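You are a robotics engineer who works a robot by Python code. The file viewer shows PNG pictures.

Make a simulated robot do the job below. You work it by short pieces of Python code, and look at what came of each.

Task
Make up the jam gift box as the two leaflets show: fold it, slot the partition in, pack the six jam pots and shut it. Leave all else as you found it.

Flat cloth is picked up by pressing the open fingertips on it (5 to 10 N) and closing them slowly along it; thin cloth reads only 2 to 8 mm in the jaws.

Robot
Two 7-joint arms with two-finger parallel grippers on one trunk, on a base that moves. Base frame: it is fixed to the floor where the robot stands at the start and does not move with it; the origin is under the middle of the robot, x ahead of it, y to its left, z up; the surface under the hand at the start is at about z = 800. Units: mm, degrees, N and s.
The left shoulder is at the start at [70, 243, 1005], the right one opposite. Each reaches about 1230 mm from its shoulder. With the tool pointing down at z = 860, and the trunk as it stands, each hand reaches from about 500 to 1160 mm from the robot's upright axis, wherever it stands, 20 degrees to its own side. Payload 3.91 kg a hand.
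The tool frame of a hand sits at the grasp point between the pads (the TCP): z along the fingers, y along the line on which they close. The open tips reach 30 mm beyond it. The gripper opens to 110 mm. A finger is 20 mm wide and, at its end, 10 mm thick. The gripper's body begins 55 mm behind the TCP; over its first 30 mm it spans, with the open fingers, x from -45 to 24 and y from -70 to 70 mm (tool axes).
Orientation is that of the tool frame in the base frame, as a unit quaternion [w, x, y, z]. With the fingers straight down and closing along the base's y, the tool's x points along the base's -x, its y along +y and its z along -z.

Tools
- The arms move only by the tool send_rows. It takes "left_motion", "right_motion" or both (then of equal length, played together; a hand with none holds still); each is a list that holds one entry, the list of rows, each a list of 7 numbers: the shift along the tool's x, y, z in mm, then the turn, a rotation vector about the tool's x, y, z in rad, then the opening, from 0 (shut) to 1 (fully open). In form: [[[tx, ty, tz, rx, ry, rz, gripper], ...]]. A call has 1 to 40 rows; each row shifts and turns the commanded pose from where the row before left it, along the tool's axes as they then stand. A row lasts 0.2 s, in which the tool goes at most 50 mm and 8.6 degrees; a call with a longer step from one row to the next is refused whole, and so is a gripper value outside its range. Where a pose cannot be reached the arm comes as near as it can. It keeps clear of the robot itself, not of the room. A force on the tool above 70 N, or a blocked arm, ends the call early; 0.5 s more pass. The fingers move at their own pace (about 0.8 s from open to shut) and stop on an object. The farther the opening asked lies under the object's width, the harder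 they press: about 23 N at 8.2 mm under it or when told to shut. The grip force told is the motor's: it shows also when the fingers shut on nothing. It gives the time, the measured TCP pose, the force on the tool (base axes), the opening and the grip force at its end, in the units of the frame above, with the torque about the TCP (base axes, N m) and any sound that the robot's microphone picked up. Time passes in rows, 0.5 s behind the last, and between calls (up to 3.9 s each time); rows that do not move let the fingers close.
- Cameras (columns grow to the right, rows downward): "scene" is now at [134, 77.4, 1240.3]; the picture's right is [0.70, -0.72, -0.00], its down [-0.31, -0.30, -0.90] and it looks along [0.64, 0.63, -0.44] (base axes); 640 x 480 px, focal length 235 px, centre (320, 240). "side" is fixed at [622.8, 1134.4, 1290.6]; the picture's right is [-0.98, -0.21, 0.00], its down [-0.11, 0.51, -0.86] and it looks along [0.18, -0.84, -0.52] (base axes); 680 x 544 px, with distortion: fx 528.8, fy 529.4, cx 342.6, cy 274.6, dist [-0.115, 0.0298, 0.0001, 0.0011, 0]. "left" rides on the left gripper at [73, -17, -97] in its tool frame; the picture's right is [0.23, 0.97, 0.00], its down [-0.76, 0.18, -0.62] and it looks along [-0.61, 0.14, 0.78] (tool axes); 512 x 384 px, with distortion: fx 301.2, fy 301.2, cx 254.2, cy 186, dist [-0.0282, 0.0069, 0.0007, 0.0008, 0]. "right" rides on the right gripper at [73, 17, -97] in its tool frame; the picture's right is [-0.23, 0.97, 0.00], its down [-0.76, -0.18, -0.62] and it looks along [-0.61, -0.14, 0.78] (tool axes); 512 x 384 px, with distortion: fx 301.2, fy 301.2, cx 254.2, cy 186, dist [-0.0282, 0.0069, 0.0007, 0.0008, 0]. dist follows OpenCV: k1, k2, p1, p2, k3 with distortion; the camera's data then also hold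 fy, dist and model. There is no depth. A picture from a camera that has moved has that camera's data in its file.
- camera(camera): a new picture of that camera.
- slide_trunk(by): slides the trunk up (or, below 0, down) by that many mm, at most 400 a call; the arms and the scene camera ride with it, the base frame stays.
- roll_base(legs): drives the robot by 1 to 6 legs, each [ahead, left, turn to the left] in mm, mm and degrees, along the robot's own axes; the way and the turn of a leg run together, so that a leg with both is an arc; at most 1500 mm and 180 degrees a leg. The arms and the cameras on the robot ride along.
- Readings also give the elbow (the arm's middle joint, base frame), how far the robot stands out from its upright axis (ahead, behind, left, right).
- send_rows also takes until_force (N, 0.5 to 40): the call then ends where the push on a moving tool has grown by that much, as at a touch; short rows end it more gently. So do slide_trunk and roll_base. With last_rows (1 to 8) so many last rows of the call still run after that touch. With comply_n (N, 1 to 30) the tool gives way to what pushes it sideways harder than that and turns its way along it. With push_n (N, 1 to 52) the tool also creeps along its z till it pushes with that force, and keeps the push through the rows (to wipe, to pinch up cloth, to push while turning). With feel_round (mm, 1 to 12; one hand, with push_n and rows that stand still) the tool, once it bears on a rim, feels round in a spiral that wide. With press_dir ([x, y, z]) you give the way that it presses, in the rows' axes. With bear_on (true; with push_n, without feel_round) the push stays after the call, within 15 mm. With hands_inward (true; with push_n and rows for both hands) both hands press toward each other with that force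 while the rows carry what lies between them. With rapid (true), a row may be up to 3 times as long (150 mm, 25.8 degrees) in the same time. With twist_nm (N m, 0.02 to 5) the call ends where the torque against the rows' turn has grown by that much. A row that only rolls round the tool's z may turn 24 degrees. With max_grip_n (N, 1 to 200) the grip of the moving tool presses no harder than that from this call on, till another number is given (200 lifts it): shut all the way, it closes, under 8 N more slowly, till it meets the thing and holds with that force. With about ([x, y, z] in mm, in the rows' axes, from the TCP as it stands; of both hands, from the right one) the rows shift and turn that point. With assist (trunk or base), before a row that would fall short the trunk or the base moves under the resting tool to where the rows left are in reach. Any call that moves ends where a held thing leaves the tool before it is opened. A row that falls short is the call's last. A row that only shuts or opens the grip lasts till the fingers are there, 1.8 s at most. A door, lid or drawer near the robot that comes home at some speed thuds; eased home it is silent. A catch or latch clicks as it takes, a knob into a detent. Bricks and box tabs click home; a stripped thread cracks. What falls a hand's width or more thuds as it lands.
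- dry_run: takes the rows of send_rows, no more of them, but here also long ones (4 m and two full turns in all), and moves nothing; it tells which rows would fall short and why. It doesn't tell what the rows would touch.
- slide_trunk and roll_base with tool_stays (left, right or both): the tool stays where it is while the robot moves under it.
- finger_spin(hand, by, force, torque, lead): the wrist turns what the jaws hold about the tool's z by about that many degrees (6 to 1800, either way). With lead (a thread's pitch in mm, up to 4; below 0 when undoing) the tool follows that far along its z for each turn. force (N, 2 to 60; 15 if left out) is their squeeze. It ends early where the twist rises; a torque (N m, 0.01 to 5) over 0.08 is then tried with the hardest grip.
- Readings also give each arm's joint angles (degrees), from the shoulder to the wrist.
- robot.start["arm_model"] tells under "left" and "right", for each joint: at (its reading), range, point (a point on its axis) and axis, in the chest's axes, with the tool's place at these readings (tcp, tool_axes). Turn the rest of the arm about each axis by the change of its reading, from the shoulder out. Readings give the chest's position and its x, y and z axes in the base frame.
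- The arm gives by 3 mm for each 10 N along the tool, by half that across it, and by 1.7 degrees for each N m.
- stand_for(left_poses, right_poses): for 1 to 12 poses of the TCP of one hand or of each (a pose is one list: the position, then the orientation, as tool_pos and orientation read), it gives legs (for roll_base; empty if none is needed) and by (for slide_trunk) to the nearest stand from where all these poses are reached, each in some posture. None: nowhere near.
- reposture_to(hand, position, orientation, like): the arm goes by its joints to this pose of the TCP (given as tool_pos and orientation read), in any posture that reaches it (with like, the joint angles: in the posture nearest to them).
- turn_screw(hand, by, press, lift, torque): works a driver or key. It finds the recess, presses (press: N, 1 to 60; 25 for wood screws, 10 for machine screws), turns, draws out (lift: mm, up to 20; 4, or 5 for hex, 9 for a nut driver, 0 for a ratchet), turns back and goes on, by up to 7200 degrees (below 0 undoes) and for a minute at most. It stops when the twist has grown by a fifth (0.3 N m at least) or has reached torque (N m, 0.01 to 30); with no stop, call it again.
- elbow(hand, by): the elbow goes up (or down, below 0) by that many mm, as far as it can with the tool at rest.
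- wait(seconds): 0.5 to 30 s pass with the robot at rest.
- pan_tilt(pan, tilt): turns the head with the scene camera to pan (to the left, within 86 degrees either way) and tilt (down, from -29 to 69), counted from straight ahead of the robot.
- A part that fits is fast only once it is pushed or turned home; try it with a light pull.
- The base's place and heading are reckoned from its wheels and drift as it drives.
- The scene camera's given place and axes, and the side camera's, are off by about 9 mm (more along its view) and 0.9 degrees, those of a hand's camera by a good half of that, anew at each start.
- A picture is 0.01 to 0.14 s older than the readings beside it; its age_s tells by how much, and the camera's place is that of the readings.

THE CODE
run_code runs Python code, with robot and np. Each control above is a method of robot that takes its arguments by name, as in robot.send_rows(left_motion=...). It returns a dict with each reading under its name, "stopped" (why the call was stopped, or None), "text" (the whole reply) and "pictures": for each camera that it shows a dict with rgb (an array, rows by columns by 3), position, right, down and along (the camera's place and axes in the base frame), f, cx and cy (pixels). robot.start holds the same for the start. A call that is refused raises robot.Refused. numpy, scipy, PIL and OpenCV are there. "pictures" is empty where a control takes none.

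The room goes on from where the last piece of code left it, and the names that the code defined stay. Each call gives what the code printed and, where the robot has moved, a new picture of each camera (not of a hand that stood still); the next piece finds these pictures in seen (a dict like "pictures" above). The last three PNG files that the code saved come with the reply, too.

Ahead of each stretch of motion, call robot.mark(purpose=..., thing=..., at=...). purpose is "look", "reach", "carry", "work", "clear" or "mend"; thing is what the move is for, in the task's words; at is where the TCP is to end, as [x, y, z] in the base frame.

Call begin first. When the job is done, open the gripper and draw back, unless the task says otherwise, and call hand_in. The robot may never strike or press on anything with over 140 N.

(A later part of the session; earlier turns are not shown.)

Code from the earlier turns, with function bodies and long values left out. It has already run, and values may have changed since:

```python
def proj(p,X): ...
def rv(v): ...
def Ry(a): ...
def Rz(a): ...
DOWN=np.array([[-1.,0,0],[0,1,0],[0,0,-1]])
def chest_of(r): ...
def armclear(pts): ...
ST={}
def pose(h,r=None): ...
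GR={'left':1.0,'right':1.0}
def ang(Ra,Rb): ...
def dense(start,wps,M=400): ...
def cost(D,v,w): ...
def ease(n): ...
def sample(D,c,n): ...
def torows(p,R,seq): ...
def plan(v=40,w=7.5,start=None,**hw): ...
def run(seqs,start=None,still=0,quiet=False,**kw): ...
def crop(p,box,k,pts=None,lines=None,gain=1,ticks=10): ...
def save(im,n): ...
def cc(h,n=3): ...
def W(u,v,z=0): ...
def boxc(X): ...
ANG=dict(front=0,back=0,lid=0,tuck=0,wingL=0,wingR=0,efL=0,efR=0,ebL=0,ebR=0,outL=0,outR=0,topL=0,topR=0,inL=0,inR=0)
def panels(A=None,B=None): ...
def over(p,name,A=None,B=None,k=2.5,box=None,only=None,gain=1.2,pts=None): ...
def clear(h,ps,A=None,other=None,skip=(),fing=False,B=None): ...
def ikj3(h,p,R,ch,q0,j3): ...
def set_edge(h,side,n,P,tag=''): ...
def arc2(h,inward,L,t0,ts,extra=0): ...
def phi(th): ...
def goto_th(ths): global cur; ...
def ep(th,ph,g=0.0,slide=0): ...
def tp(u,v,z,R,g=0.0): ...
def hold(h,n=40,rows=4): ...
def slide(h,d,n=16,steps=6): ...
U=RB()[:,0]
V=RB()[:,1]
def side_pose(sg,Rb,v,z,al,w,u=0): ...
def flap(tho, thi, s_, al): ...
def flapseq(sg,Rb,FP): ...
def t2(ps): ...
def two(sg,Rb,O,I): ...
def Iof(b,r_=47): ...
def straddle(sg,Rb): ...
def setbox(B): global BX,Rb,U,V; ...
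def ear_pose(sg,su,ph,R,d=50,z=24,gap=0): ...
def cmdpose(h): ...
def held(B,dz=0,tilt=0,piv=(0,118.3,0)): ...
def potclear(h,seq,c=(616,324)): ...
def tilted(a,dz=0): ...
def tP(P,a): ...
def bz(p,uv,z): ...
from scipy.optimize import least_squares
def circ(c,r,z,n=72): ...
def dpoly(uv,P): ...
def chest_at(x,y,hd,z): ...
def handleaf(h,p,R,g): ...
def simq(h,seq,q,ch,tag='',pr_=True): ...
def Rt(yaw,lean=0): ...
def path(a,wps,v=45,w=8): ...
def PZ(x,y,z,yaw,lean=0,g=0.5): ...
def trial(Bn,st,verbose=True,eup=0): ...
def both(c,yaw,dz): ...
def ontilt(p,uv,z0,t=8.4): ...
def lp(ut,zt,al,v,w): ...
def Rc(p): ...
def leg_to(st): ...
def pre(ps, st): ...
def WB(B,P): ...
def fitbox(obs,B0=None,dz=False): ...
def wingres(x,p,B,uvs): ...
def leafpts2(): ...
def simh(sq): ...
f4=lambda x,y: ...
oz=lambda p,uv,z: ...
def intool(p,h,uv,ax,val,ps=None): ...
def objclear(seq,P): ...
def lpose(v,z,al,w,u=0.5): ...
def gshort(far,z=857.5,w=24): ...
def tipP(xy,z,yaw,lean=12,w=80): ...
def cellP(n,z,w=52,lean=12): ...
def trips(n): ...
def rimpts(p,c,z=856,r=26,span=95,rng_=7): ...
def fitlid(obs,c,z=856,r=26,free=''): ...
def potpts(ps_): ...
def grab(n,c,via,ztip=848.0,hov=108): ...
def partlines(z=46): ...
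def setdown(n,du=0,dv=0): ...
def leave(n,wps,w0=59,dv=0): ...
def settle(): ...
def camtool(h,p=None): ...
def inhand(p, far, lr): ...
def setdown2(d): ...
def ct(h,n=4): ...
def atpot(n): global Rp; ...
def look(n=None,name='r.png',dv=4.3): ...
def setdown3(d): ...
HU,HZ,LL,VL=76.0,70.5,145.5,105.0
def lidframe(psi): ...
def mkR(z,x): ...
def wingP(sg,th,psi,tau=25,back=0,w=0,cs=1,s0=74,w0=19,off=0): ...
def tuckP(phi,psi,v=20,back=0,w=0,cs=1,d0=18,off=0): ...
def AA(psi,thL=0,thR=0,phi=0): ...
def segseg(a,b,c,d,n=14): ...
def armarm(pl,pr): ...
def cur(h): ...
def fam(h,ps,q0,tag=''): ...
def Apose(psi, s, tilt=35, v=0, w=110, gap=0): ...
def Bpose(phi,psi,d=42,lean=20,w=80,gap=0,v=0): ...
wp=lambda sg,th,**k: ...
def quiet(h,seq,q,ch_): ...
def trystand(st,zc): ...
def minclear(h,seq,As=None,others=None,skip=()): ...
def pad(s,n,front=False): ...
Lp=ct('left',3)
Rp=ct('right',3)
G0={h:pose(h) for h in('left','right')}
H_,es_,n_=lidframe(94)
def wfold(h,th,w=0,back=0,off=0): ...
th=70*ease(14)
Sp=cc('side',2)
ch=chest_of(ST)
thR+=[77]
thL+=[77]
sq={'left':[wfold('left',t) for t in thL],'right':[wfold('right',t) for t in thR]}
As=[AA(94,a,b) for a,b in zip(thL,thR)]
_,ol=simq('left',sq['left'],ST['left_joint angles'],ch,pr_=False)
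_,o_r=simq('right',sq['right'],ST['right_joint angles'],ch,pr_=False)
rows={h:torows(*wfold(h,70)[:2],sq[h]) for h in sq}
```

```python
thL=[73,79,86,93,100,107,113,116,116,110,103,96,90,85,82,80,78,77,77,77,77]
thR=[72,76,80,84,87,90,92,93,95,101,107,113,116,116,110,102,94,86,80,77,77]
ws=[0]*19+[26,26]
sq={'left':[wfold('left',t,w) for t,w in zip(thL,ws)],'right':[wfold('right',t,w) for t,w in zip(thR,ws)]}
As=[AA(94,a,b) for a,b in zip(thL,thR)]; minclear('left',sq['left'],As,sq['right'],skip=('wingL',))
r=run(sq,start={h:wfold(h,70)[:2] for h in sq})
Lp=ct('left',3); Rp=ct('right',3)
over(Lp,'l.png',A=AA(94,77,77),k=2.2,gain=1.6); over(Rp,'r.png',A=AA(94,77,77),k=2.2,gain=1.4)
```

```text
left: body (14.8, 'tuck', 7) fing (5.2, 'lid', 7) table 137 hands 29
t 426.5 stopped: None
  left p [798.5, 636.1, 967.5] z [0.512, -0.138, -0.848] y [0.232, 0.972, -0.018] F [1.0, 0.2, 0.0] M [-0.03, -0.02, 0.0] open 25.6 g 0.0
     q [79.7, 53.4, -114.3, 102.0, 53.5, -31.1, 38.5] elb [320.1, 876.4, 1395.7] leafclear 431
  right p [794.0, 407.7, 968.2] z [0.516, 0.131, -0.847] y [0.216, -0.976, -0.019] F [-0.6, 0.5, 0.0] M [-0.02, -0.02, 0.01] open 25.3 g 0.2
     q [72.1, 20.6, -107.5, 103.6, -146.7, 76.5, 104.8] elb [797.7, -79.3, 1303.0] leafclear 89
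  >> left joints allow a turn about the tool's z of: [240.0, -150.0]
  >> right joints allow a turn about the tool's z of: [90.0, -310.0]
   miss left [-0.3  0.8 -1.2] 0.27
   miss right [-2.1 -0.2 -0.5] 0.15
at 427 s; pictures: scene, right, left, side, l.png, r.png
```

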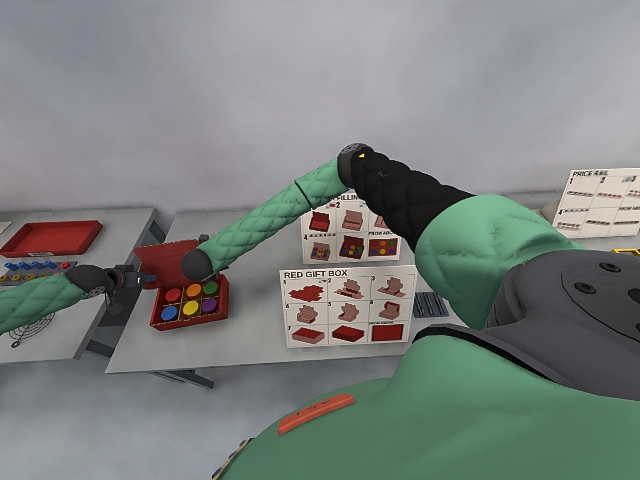

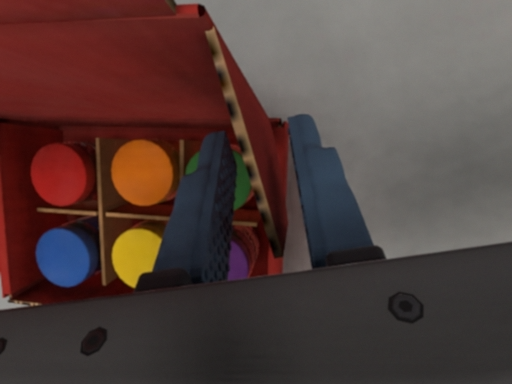

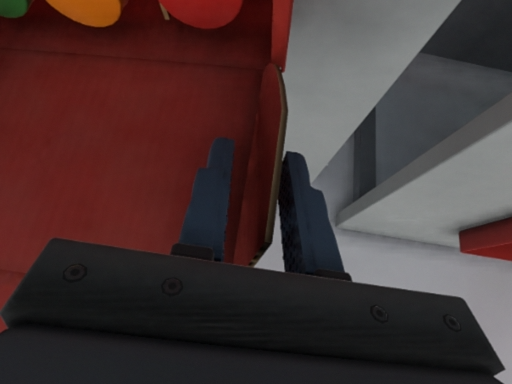

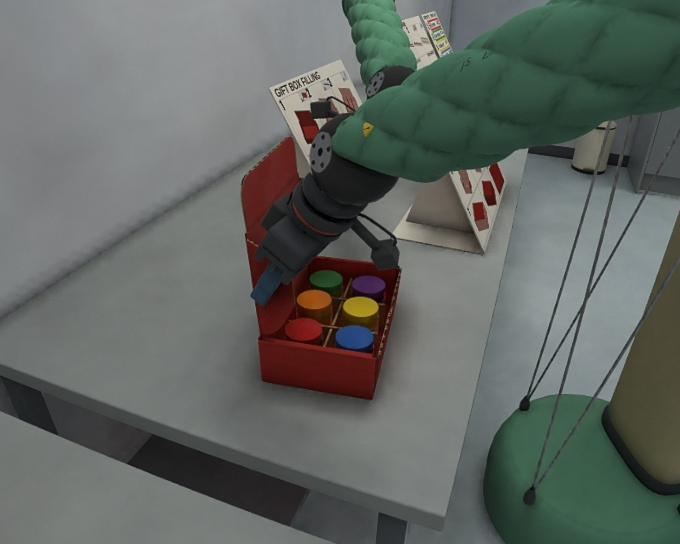

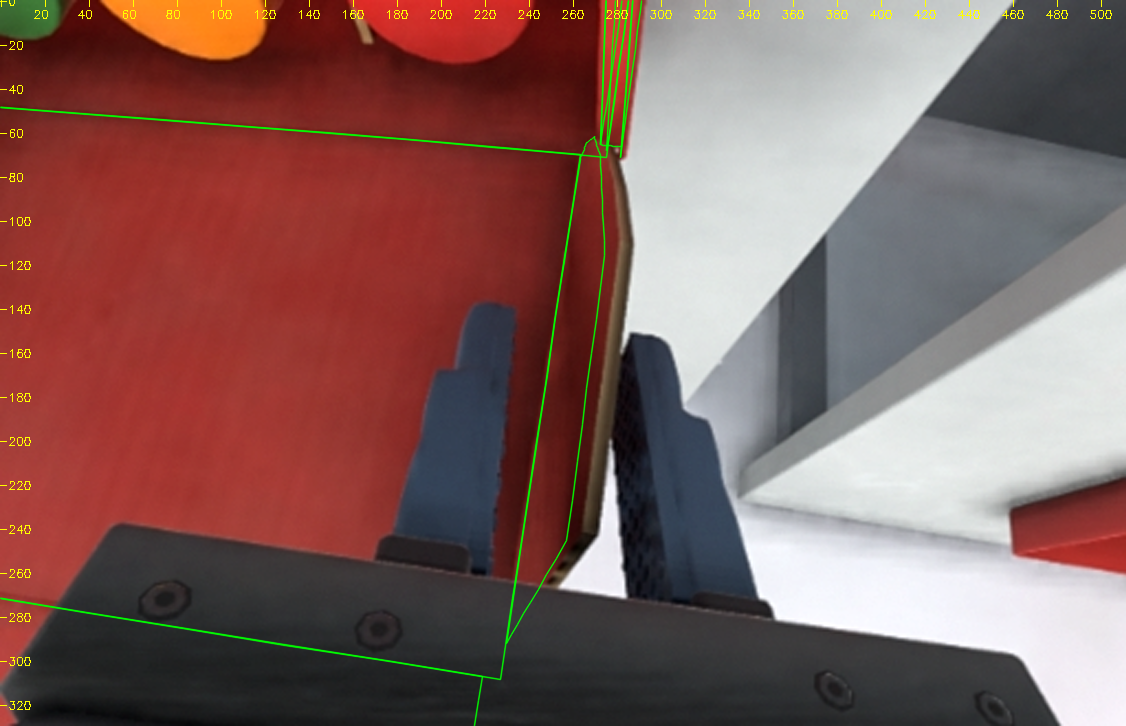

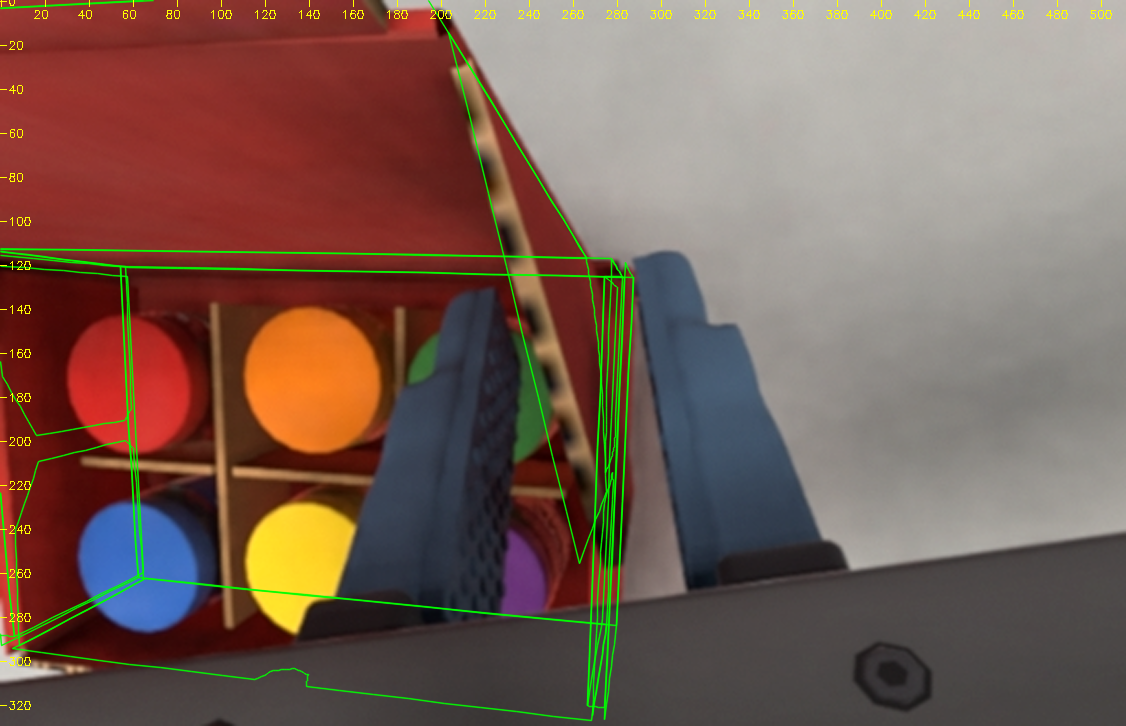

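```python
Lp=ct('left',8); Rp=ct('right',8); Sp=cc('side',6)
save(crop(Lp,(235,20,315,130),10,gain=2.0,ticks=5),'l.png'); save(crop(Rp,(235,95,315,270),6,gain=2.0,ticks=5),'r.png'); save(crop(Sp,(235,225,315,360),7,gain=1.8,ticks=5),'s.png')
```

```text
at 427 s; pictures: l.png, r.png, s.png
```

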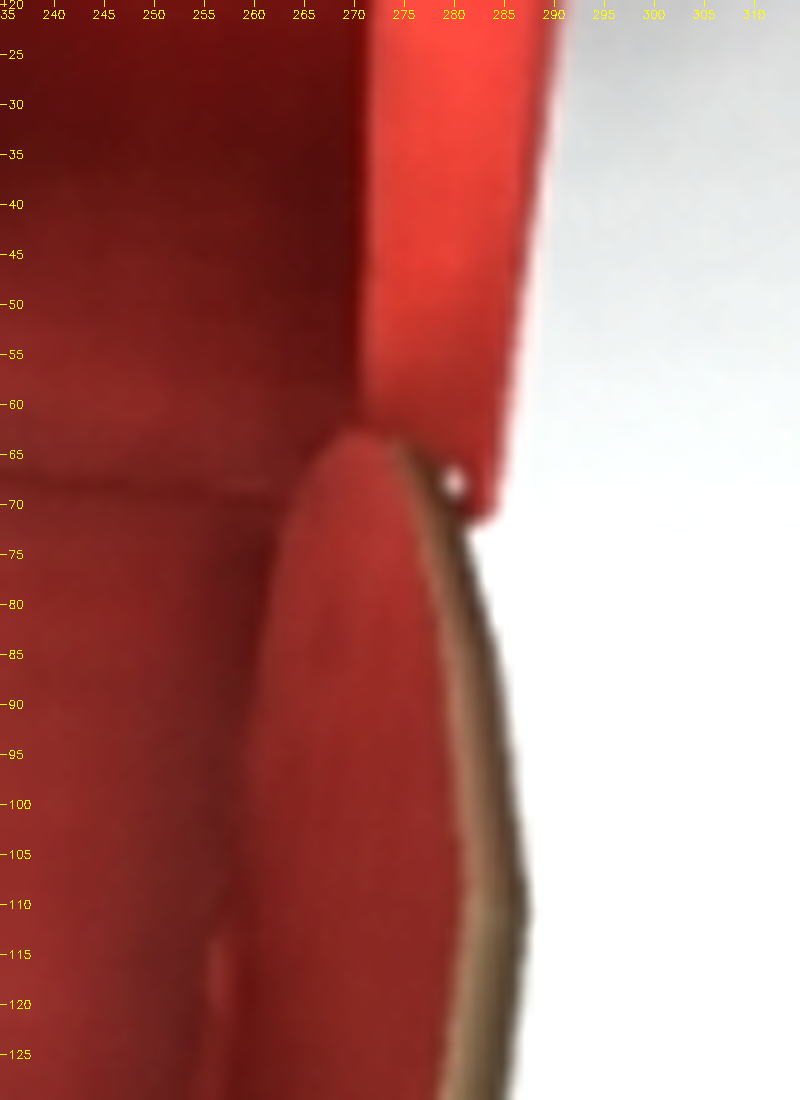

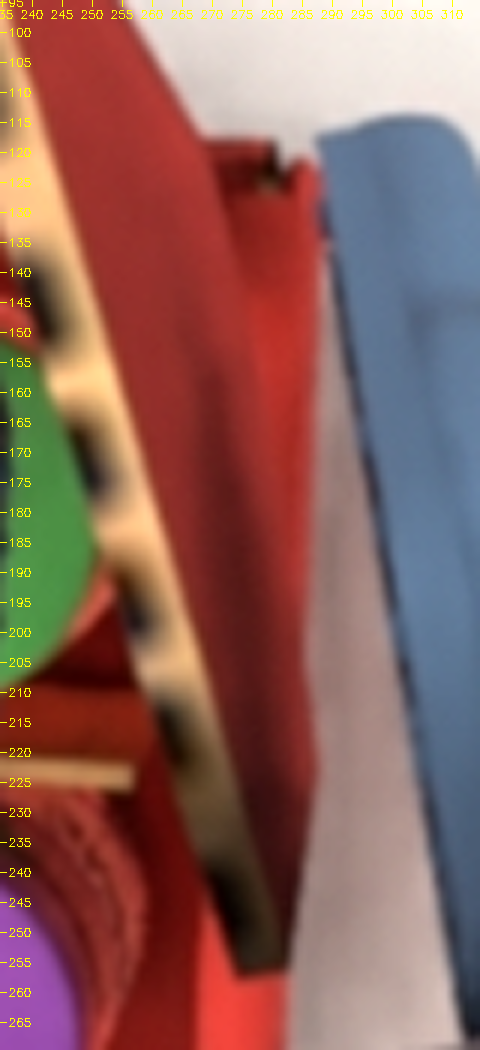

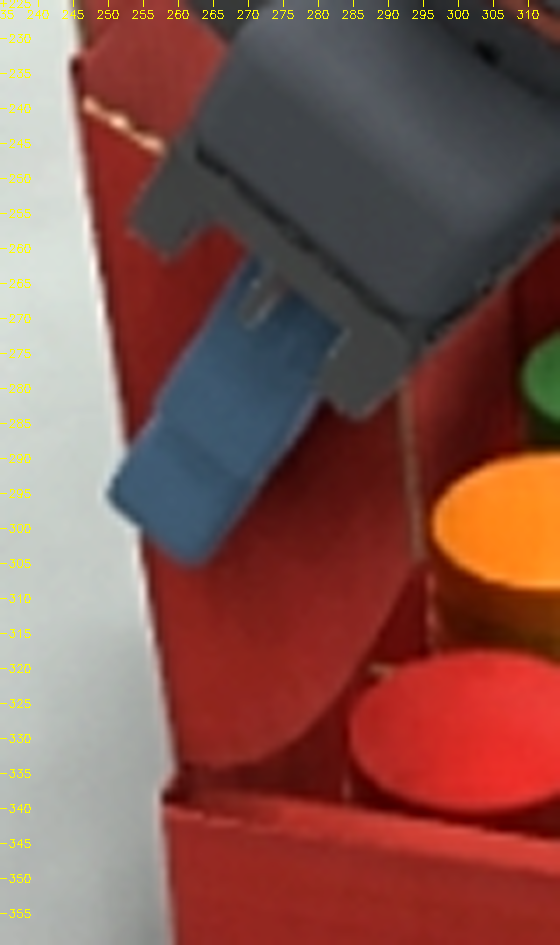

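```python
print('wall inner L',bz(Lp,(270.8,55),72.7),bz(Lp,(271.6,22),72.7),' wing corner L',intool(Lp,'left',(284,110),0,intool(Lp,'left',(284,110),2,10)[0]))
setbox((750.5,522.0,-0.5)); ANG.update(AA(93.5,73,73,0)); ch=chest_of(ST)
PS=93.5
wl=[wfold('left',77,w=30,back=45),wfold('left',75,w=34,back=88),(W(25,120,322),Rz(-35)@Ry(-16)@DOWN,.4),(W(70,50,338),Rt(-80,3),.45),tuckP(0,PS,v=10,back=58,w=50)]
wr=[wfold('right',77,w=30,back=45),wfold('right',75,w=34,back=85),(W(45,-185,270),Rt(-140,-14),.5),(W(150,-150,262),rv(V*np.radians(22))@Rt(-105,0),.9),Apose(90,135,gap=38,v=-15)]
sq=plan(v=42,w=7.5,left=wl,right=wr); simh(sq)
minclear('left',sq['left'][3:],others=sq['right'][3:]); minclear('right',sq['right'][3:],others=sq['left'][3:])
_,ol=simq('left',sq['left'],ST['left_joint angles'],ch,pr_=False); _,o_r=simq('right',sq['right'],ST['right_joint angles'],ch,pr_=False); print([round(armarm(a,b)) for a,b in zip(ol,o_r)])
print([clear('left',x,other=y) for x,y in list(zip(sq['left'],sq['right']))[:5]])
print(clear('left',tuckP(0,PS,v=10),other=sq['right'][-1],skip=('tuck',)))
```

```text
wall inner L [ 60.2 109.7  72.7] [ 37.1 109.6  72.7]  wing corner L [37.4  2.3 10. ]
 left            n=20 q [98, 35, -119, 96, 97, -68, -52] elb [481, 791, 1521] arm 411 hand 363 lim 27 err 0.0
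 right            n=20 q [73, -2, -98, 35, -66, 92, -37] elb [756, 128, 1307] arm 93 hand 136 lim 18 err 0.0
  left: body (96.5, 'tuck', 16) fing (23.4, 'wingL', 0) table 205 hands 36
  right: body (61.7, 'tuck', 13) fing (12.9, 'tuck', 12) table 131 hands 36
[281, 286, 296, 320, 341, 359, 371, 372, 369, 364, 356, 346, 334, 320, 307, 289, 271, 245, 222, 210]
['body wingL 30 | fing wingL 9 | table 201/143.4 | hand 104', 'body wingL 46 | fing wingL 9 | table 216/157.5 | hand 108', 'body tuck 70 | fing wingL 11 | table 237/178.4 | hand 118', 'body tuck 98 | fing wingL 23 | table 263/204.8 | hand 136', 'body tuck 106 | fing wingL 44 | table 294/230.0 | hand 153']
body tuck 38 | fing lid 17 | table 314/233.1 | hand 27
at 427 s; pictures: none, as the robot has not moved
```

```python
wr=[wfold('right',77,w=30,back=45),wfold('right',75,w=34,back=85),(W(45,-192,270),Rt(-140,-14),.45),(W(158,-165,258),rv(V*np.radians(22))@Rt(-105,0),.8),Apose(90,122,gap=42,v=-22)]
sq=plan(v=42,w=7.5,left=wl,right=wr); simh(sq)
minclear('left',sq['left'][3:],others=sq['right'][3:]); minclear('right',sq['right'][3:],others=sq['left'][3:]); print(clear('left',tuckP(0,PS,v=10),other=sq['right'][-1],skip=('tuck',)))
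robot.mark(purpose='reach',thing="lid's front tuck flap",at=[float(x) for x in sq['left'][-1][0]])
r=run(sq)
Lp=ct('left',4); Rp=ct('right',3); Sp=cc('side',4)
over(Lp,'l.png',k=2.2,gain=1.3); over(Rp,'r.png',k=2,gain=1.3); over(Sp,'s.png',k=3.2,box=(170,110,430,420))
```

```text
left            n=20 q [98, 35, -119, 96, 97, -68, -52] elb [481, 791, 1521] arm 411 hand 363 lim 27 err 0.0
 right            n=20 q [72, -2, -98, 33, -66, 92, -38] elb [753, 129, 1301] arm 93 hand 133 lim 18 err 0.0
  left: body (96.5, 'tuck', 16) fing (23.4, 'wingL', 0) table 205 hands 48
  right: body (64.7, 'tuck', 12) fing (24.8, 'tuck', 12) table 118 hands 48
body tuck 38 | fing lid 17 | table 314/233.1 | hand 39
t 431.2 stopped: None
  left p [843.2, 529.9, 1122.9] z [-0.059, -0.005, -0.998] y [0.998, -0.011, -0.059] F [1.0, 0.3, 0.6] M [0.01, 0.0, 0.01] open 49.5 g 0.1
     q [98.2, 36.1, -117.9, 97.6, 95.8, -68.5, -50.3] elb [466.9, 795.6, 1519.6] leafclear 411
  right p [941.8, 497.8, 980.7] z [-0.574, 0.007, -0.819] y [0.819, -0.011, -0.574] F [-0.3, 0.5, -0.8] M [-0.02, 0.02, 0.0] open 109.9 g 0.1
     q [72.3, 0.5, -96.4, 38.6, -67.0, 91.2, -35.5] elb [757.8, 104.8, 1303.9] leafclear 183
  >> left joints allow a turn about the tool's z of: [120.0, -230.0]
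  >> right joints allow a turn about the tool's z of: [210.0, -130.0]
   miss left [ 1.3 -1.3  1.4] 0.38
   miss right [ 1.5 -0.5  0.9] 0.26
at 431 s; pictures: scene, right, left, side, l.png, r.png, s.png
```

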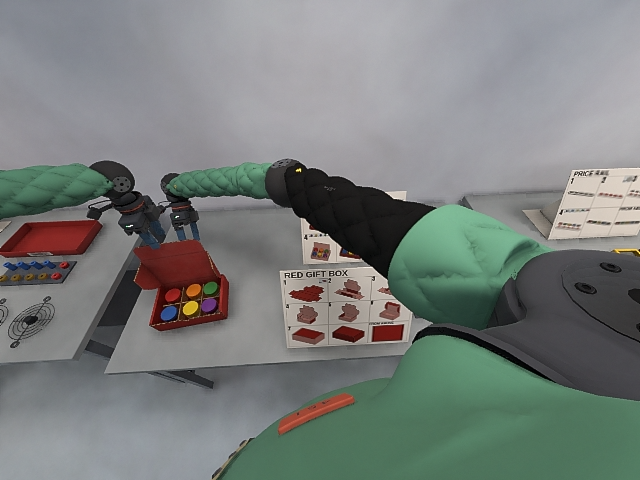

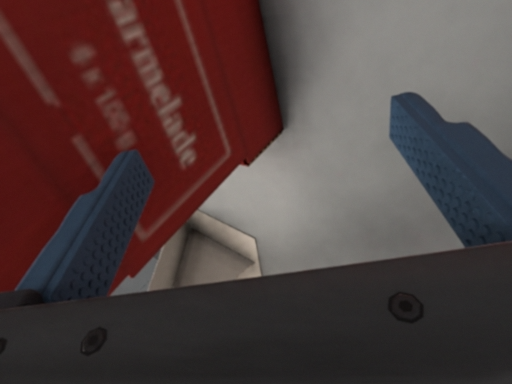

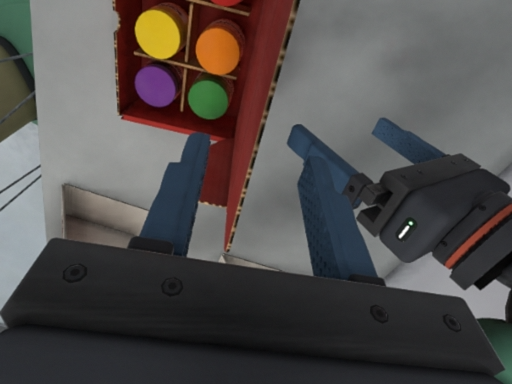

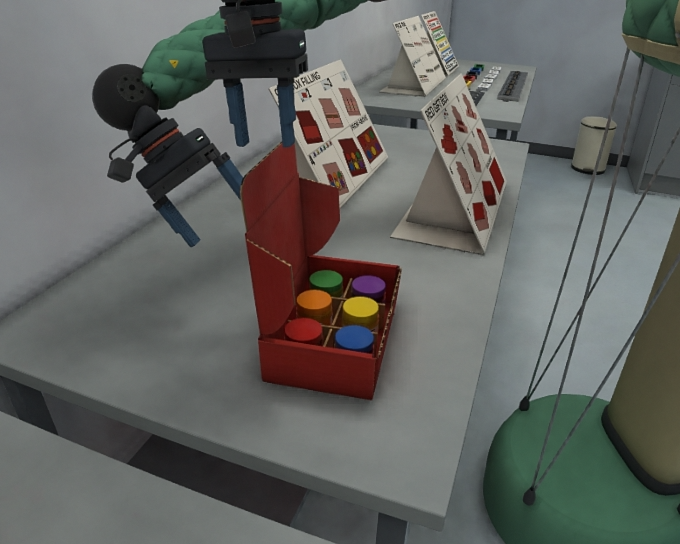

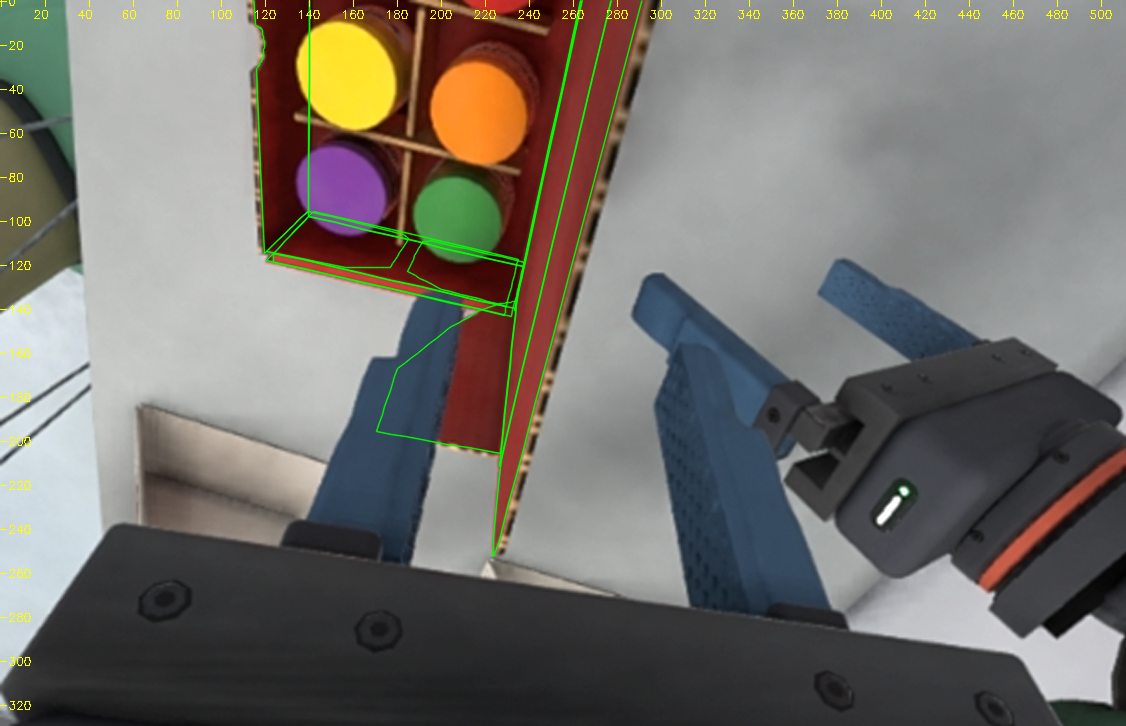

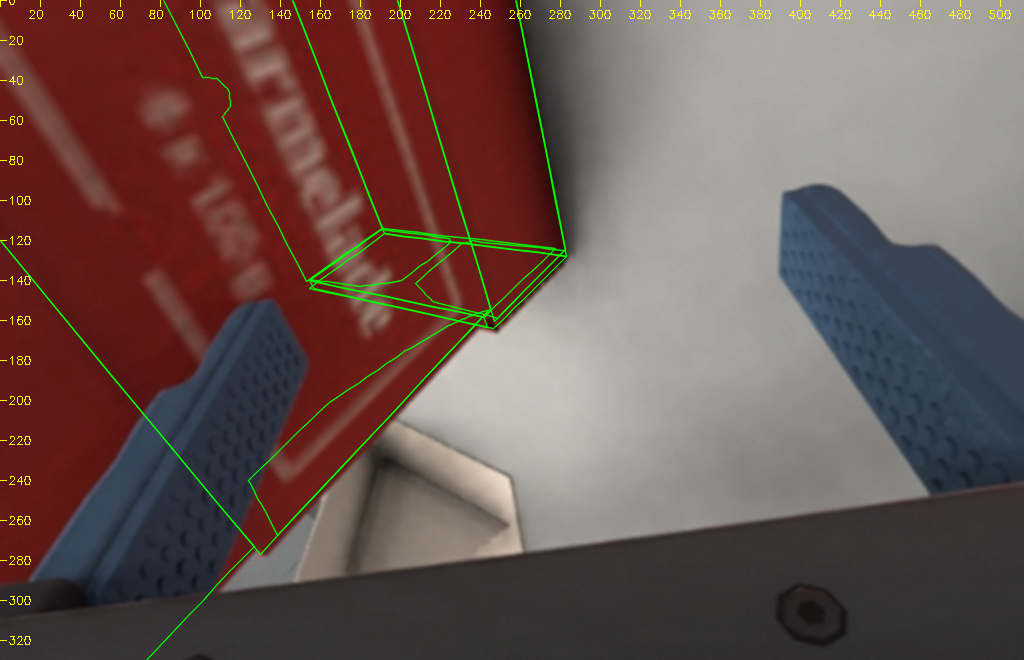

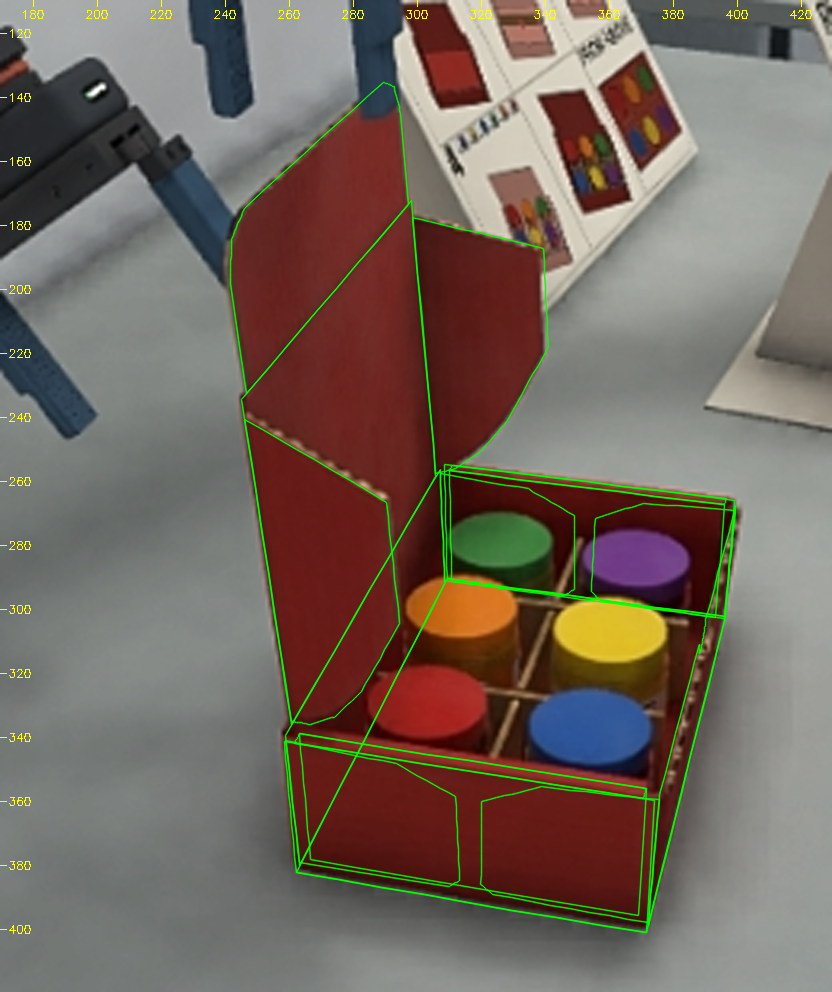

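```python
ch=chest_of(ST); PS=93.8
s1=path(cur('left'),[tuckP(0,PS,v=10,back=25,w=30),tuckP(0,PS,v=10,w=14)],v=25)+[tuckP(0,PS,v=10,w=0)]*2
e=ease(17); phis=105*e; psis=PS-4.8*np.minimum(1,e*1.6)
s2=[tuckP(a,b,v=10) for a,b in zip(phis,psis)]
print(np.round([ang(a[1],b[1]) for a,b in zip([s1[-1]]+s2,s2)],1))
q,o=simq('left',s1+s2,ST['left_joint angles'],ch)
minclear('left',s2,[AA(b,73,73,a) for a,b in zip(phis,psis)],skip=('tuck',))
print(np.round(o[-1][3]),np.round(o[-1][5]))
print(robot.dry_run(left_motion=[torows(*pose('left'),s1+s2)])['text'][:500])
```

```text
[2.  4.  6.  8.  8.  8.  8.  8.  8.  8.  7.6 7.5 7.5 7.5 5.6 3.7 1.9]
 left            n=22 q [50, 48, -99, 102, -77, -65, 45] elb [295, 831, 1219] arm 291 hand 295 lim 25 err 0.0
  left: body (38.2, 'tuck', 7) fing (13.0, 'lid', 16) table 98 hands 40
[ 295.  831. 1219.] [595. 533. 950.]
every row is in reach
at 431 s; pictures: scene, side
```

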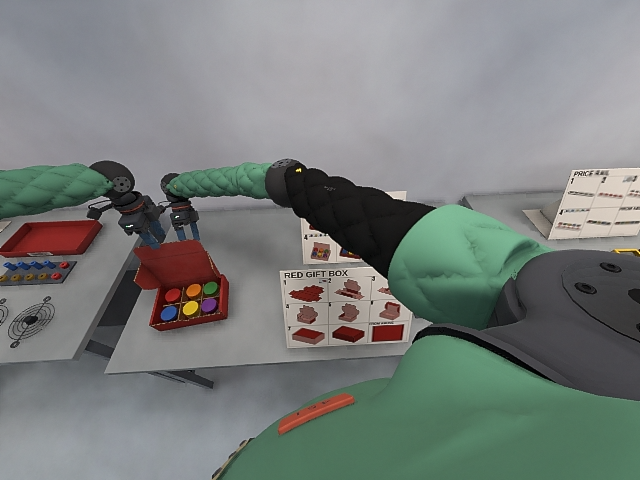

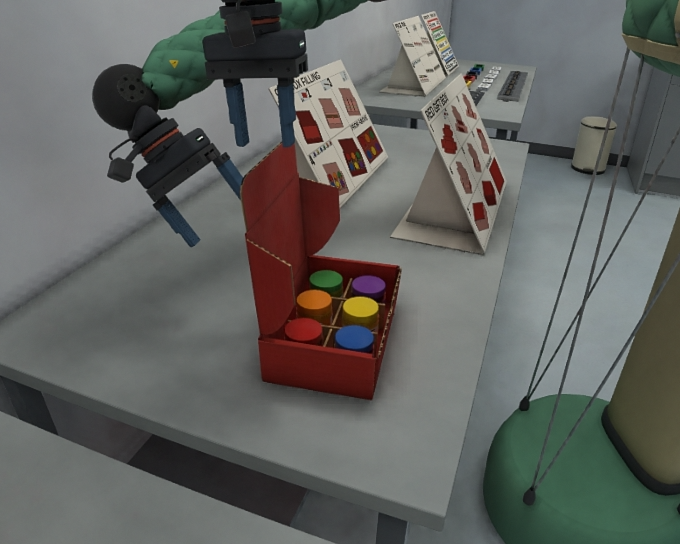

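```python
robot.mark(purpose='reach',thing="lid's front tuck flap",at=[float(x) for x in s1[-1][0]])
r=run({'left':s1},quiet=True); print('open',ST['left_opening'],'F',ST['left_ft_force'],ST['left_moment'],'miss',pose('left')[0]-s1[-1][0],r['stopped'])
assert 1.5<ST['left_opening']<4
T0=tuckP(0,PS,v=10); dl=T0[1].T@(pose('left')[0]-T0[0]); dl[1]=0; dR=T0[1].T@pose('left')[1]; print('dl',dl)
def tk(phi,psi,**k):
    p,R,g=tuckP(phi,psi,v=10,**k); return (p+R@dl,R@dR,g)
s2=[tk(a,b) for a,b in zip(phis,psis)]
robot.mark(purpose='work',thing="fold the lid's front tuck flap",at=[float(x) for x in s2[-1][0]])
r=run({'left':s2})
Sp=cc('side',3); over(Sp,'s.png',A=AA(89,73,73,105),k=3.2,box=(200,130,460,420))
```

```text
open 2.3 F [1.2, 1.8, 0.7] [0.09, 0.0, 0.02] miss [-1.5 -0.7 -0.7] None
dl [-0.7  0.   0.8]
t 436.8 stopped: None
  left p [779.0, 532.8, 1003.2] z [0.965, -0.014, 0.264] y [-0.264, 0.004, 0.965] F [0.5, 2.2, -0.1] M [0.08, 0.25, -0.32] open 2.3 g 22.8
     q [49.1, 49.1, -97.6, 103.6, -76.8, -63.6, 43.3] elb [279.7, 832.1, 1214.3] leafclear 289
  right p [942.0, 498.6, 980.5] z [-0.574, 0.007, -0.819] y [0.819, -0.011, -0.574] F [-0.2, -0.3, 0.5] M [0.01, -0.03, 0.03] open 109.9 g 0.1
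     q [72.5, 0.2, -96.8, 38.1, -66.6, 91.3, -35.9] elb [758.3, 110.3, 1301.4] leafclear 182
  >> left joints allow a turn about the tool's z of: [220.0, -130.0]
   miss left [0.4 1.8 0.2] 0.54
at 437 s; pictures: scene, left, side, s.png
```

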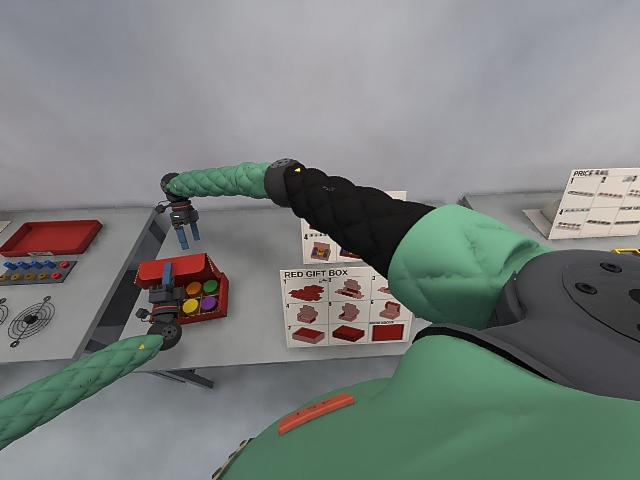

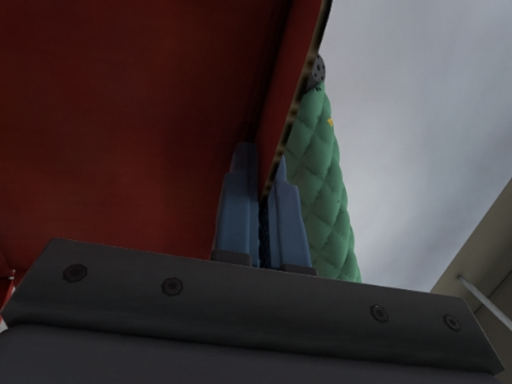

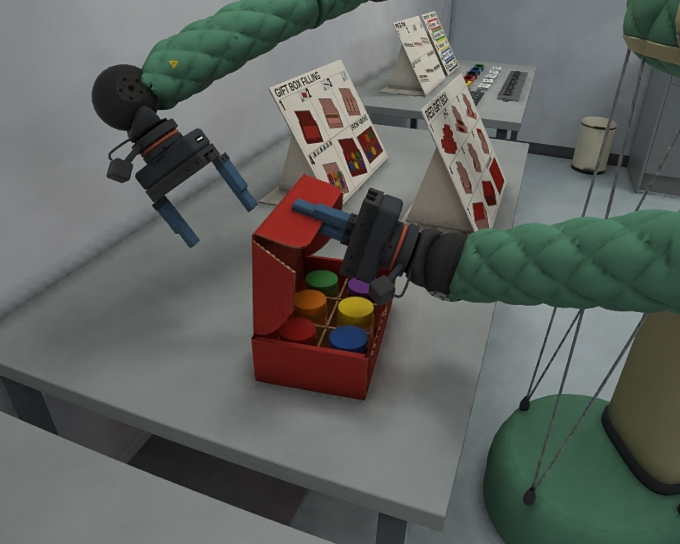

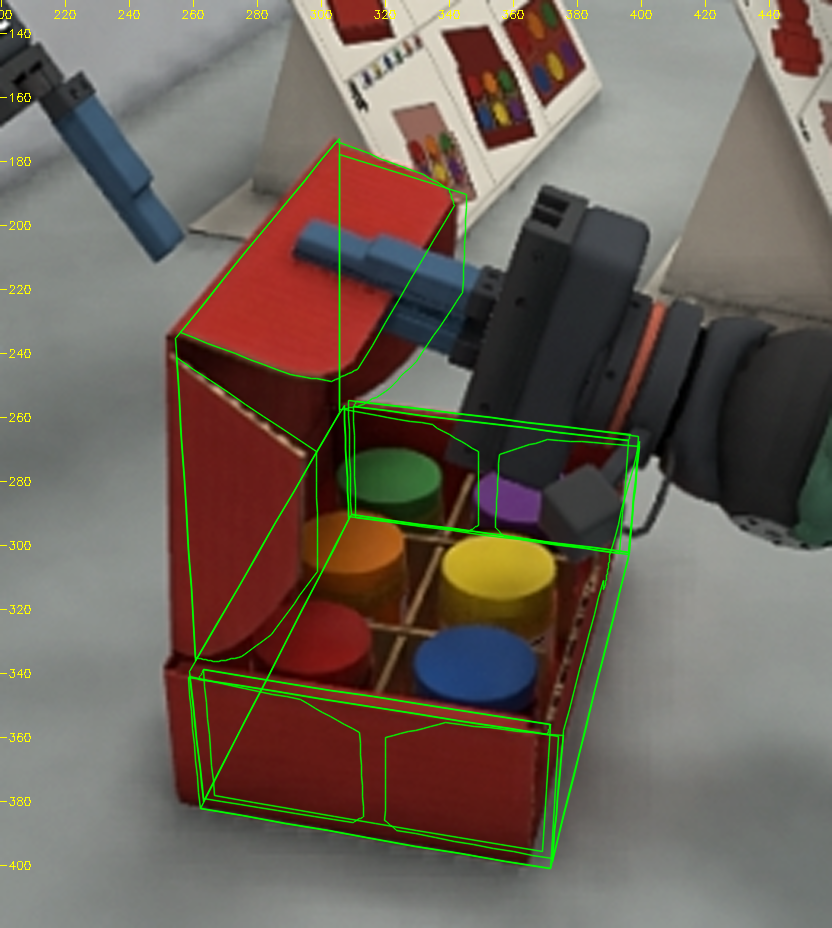

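```python
Sp=cc('side',6)
save(crop(Sp,(240,225,400,410),5,gain=1.7,ticks=10),'s.png')
```

```text
at 437 s; pictures: s.png
```

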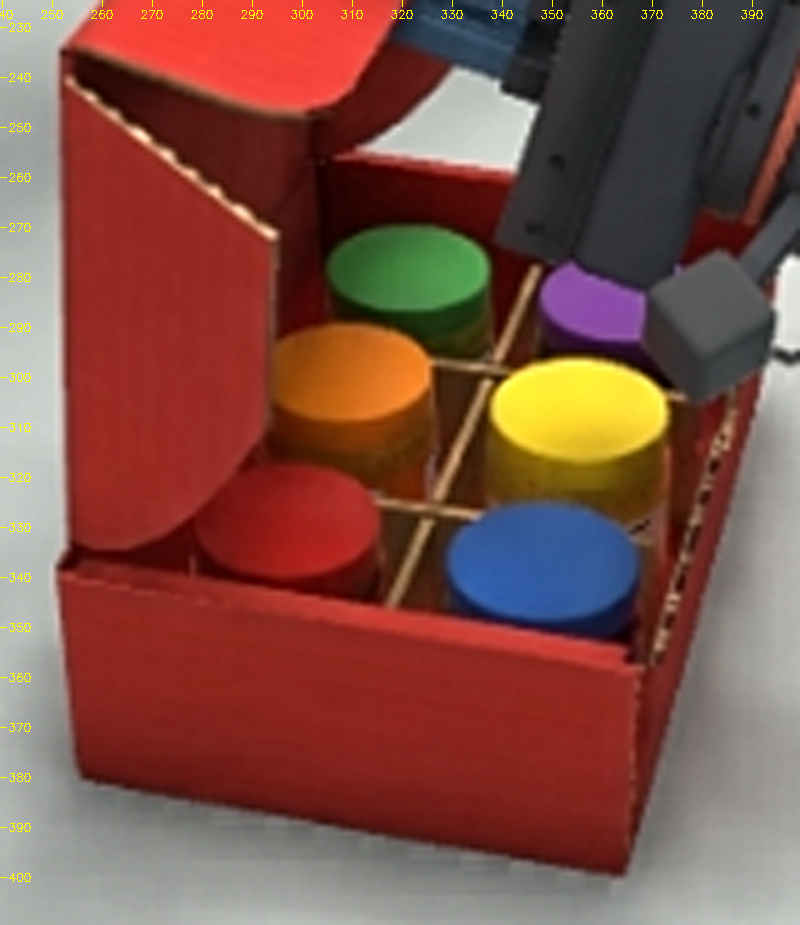

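```python
Bn=fitbox([(Sp,[((74.5,118.3,0),(255.7,380.3)),((-74.5,118.3,0),(365,399.3)),((74.5,118.3,71),(251.3,338.3)),((-74.5,118.3,71),(367,358)),((72.5,-109.3,71),(304,256.5))])])
def fitlidang(obs,x0,B):
    def f_(x):
        P=panels(AA(*x),B); return np.concatenate([(proj(p,P[k][i])[0]-np.array(uv)) for p,k,i,uv in obs]+[(np.array(x)-x0)*0.01])
    s=least_squares(f_,x0); print('ang',np.round(s.x,1),np.round(s.fun,1)); return s.x
fitlidang([(Sp,'wingL',5,(294.5,271.5)),(Sp,'wingL',6,(253.5,240.3)),(Sp,'lid',2,(252.7,234.5))],np.array([86,73,73,102.]),Bn)
```

```text
fit [759.5, 518.38, -0.75] res [0.4, 0.3, -0.6, 0.4, 0.6, 0.8, -0.4, -0.4, -0.0, -1.3]
ang [ 86.4  71.1  73.  102. ] [ 0.   0.  -0.2 -0.6  0.5 -0.9  0.  -0.   0.   0. ]
at 437 s; pictures: none, as the robot has not moved
```

```python
ch=chest_of(ST)
back_=[tk(a,89) for a in (101,94,86,78,70,65)]+[tk(63,89,w=34)]
rel=[tk(63,89,w=38,back=30),tk(63,89,w=40,back=70)]
setbox((758.6,520.5,-0.9)); ANG.update(AA(88,72,72,62))
GR['left']=34/110
tail=path(back_[-1],rel+[(W(-120,10,275),rv(V*np.radians(-40))@Rt(-50,0),.55),Bpose(62,30,gap=50,w=84)],v=42,w=7.8)
GR['left']=0
sl=back_+tail; n=len(sl)
D=dense(cur('right'),[Apose(88,135,gap=3,v=0)]); sr=pad(sample(D,cost(D,20,5),7),n)
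sq={'left':sl,'right':sr}; simh(sq); minclear('left',sl[9:],others=sr[9:]); minclear('right',sr,others=sl)
print([np.round(boxc(x[0]+30*x[1][:,2])).astype(int).tolist() for x in sl])
print([clear('left',sl[-1],AA(p,72,72,62),other=Apose(p,135-(88-p)*22/58)) for p in (75,60,45,38,30)])
print(robot.dry_run(left_motion=[torows(*s2[-1][:2],sl)],right_motion=[torows(*pose('right'),sr)])['text'][:500])
```

```text
left            n=25 q [60, 59, -94, 126, 41, -64, 58] elb [247, 885, 1313] arm 292 hand 276 lim 11 err 0.0
 right            n=25 q [73, 0, -97, 43, -66, 90, -31] elb [766, 110, 1303] arm 175 hand 365 lim 22 err 0.0
  left: body (102.9, 'tuck', 0) fing (25.2, 'tuck', 0) table 158 hands 90
  right: body (78.3, 'lid', 6) fing (3.3, 'lid', 6) table 119 hands 29
[[48, 11, 212], [48, 11, 214], [48, 11, 217], [48, 11, 219], [49, 11, 221], [49, 11, 223], [50, 11, 223], [41, 11, 228], [23, 11, 237], [-4, 11, 251], [-30, 11, 255], [-49, 11, 255], [-66, 11, 255], [-80, 11, 255], [-90, 11, 254], [-98, 10, 253], [-103, 10, 251], [-107, 10, 245], [-111, 9, 236], [-114, 8, 223], [-117, 6, 207], [-120, 4, 190], [-121, 2, 176], [-122, 1, 166], [-122, 0, 161]]
['body tuck 100 | fing front 100 | table 233/157.8 | hand 163', 'body tuck 87 | fing tuck 57 | table 233/157.8 | hand 133', 'body tuck 102 | fing tuck 26 | table 233/157.8 | hand 111', 'body tuck 117 | fing tuck 33 | table 233/157.8 | hand 106', 'body tuck 130 | fing tuck 50 | table 233/157.8 | hand 104']
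every row is in reach
at 437 s; pictures: scene, side
```

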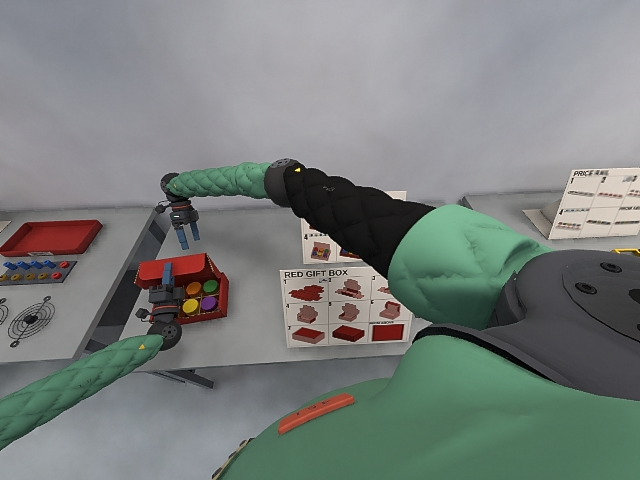

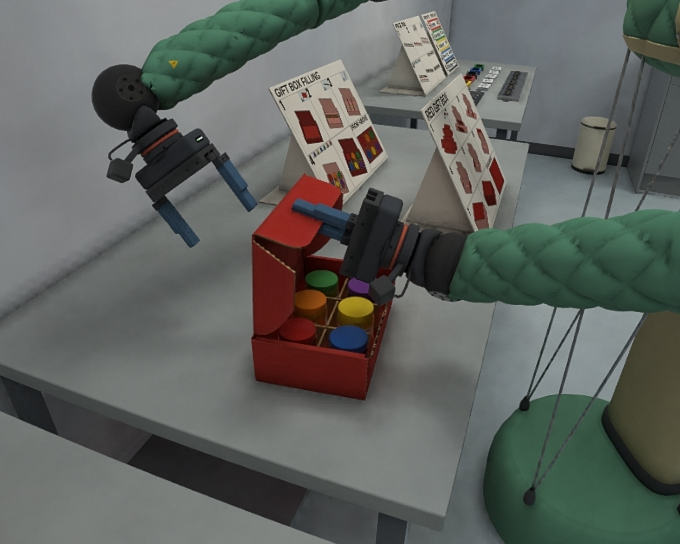

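```python
sl=back_[:-1]+[(back_[-1][0],back_[-1][1],0.0),back_[-1]]+tail; sr=pad(sr,len(sl))
robot.mark(purpose='reach',thing='box lid',at=[float(x) for x in sl[-1][0]])
r=run({'left':sl,'right':sr},start={'left':s2[-1][:2]})
Lp=ct('left',4); Rp=ct('right',3); Sp=cc('side',4)
over(Lp,'l.png',k=2.2,gain=1.3); over(Rp,'r.png',k=2,gain=1.3); over(Sp,'s.png',k=3.2,box=(190,130,450,420))
```

```text
t 443.7 stopped: None
  left p [626.1, 524.5, 989.8] z [0.344, -0.005, -0.939] y [0.018, 1.0, 0.001] F [0.4, 0.3, -1.4] M [0.04, -0.02, -0.02] open 82.9 g 0.0
     q [61.4, 59.6, -95.8, 126.6, 40.8, -64.0, 59.2] elb [243.2, 883.4, 1322.8] leafclear 325
  right p [903.3, 519.1, 993.4] z [-0.574, 0.008, -0.819] y [0.819, -0.008, -0.574] F [0.2, 0.7, 0.0] M [0.01, -0.01, -0.02] open 109.8 g 0.2
     q [72.9, 1.7, -96.5, 45.8, -66.6, 89.2, -30.0] elb [765.3, 96.1, 1307.9] leafclear 188
  >> left joints allow a turn about the tool's z of: [260.0, -190.0]
  >> right joints allow a turn about the tool's z of: [210.0, -140.0]
   miss left [0.1 1.9 0.4] 0.21
   miss right [-1.5  0.9  0.5] 0.3
at 444 s; pictures: scene, right, left, side, l.png, r.png, s.png
```

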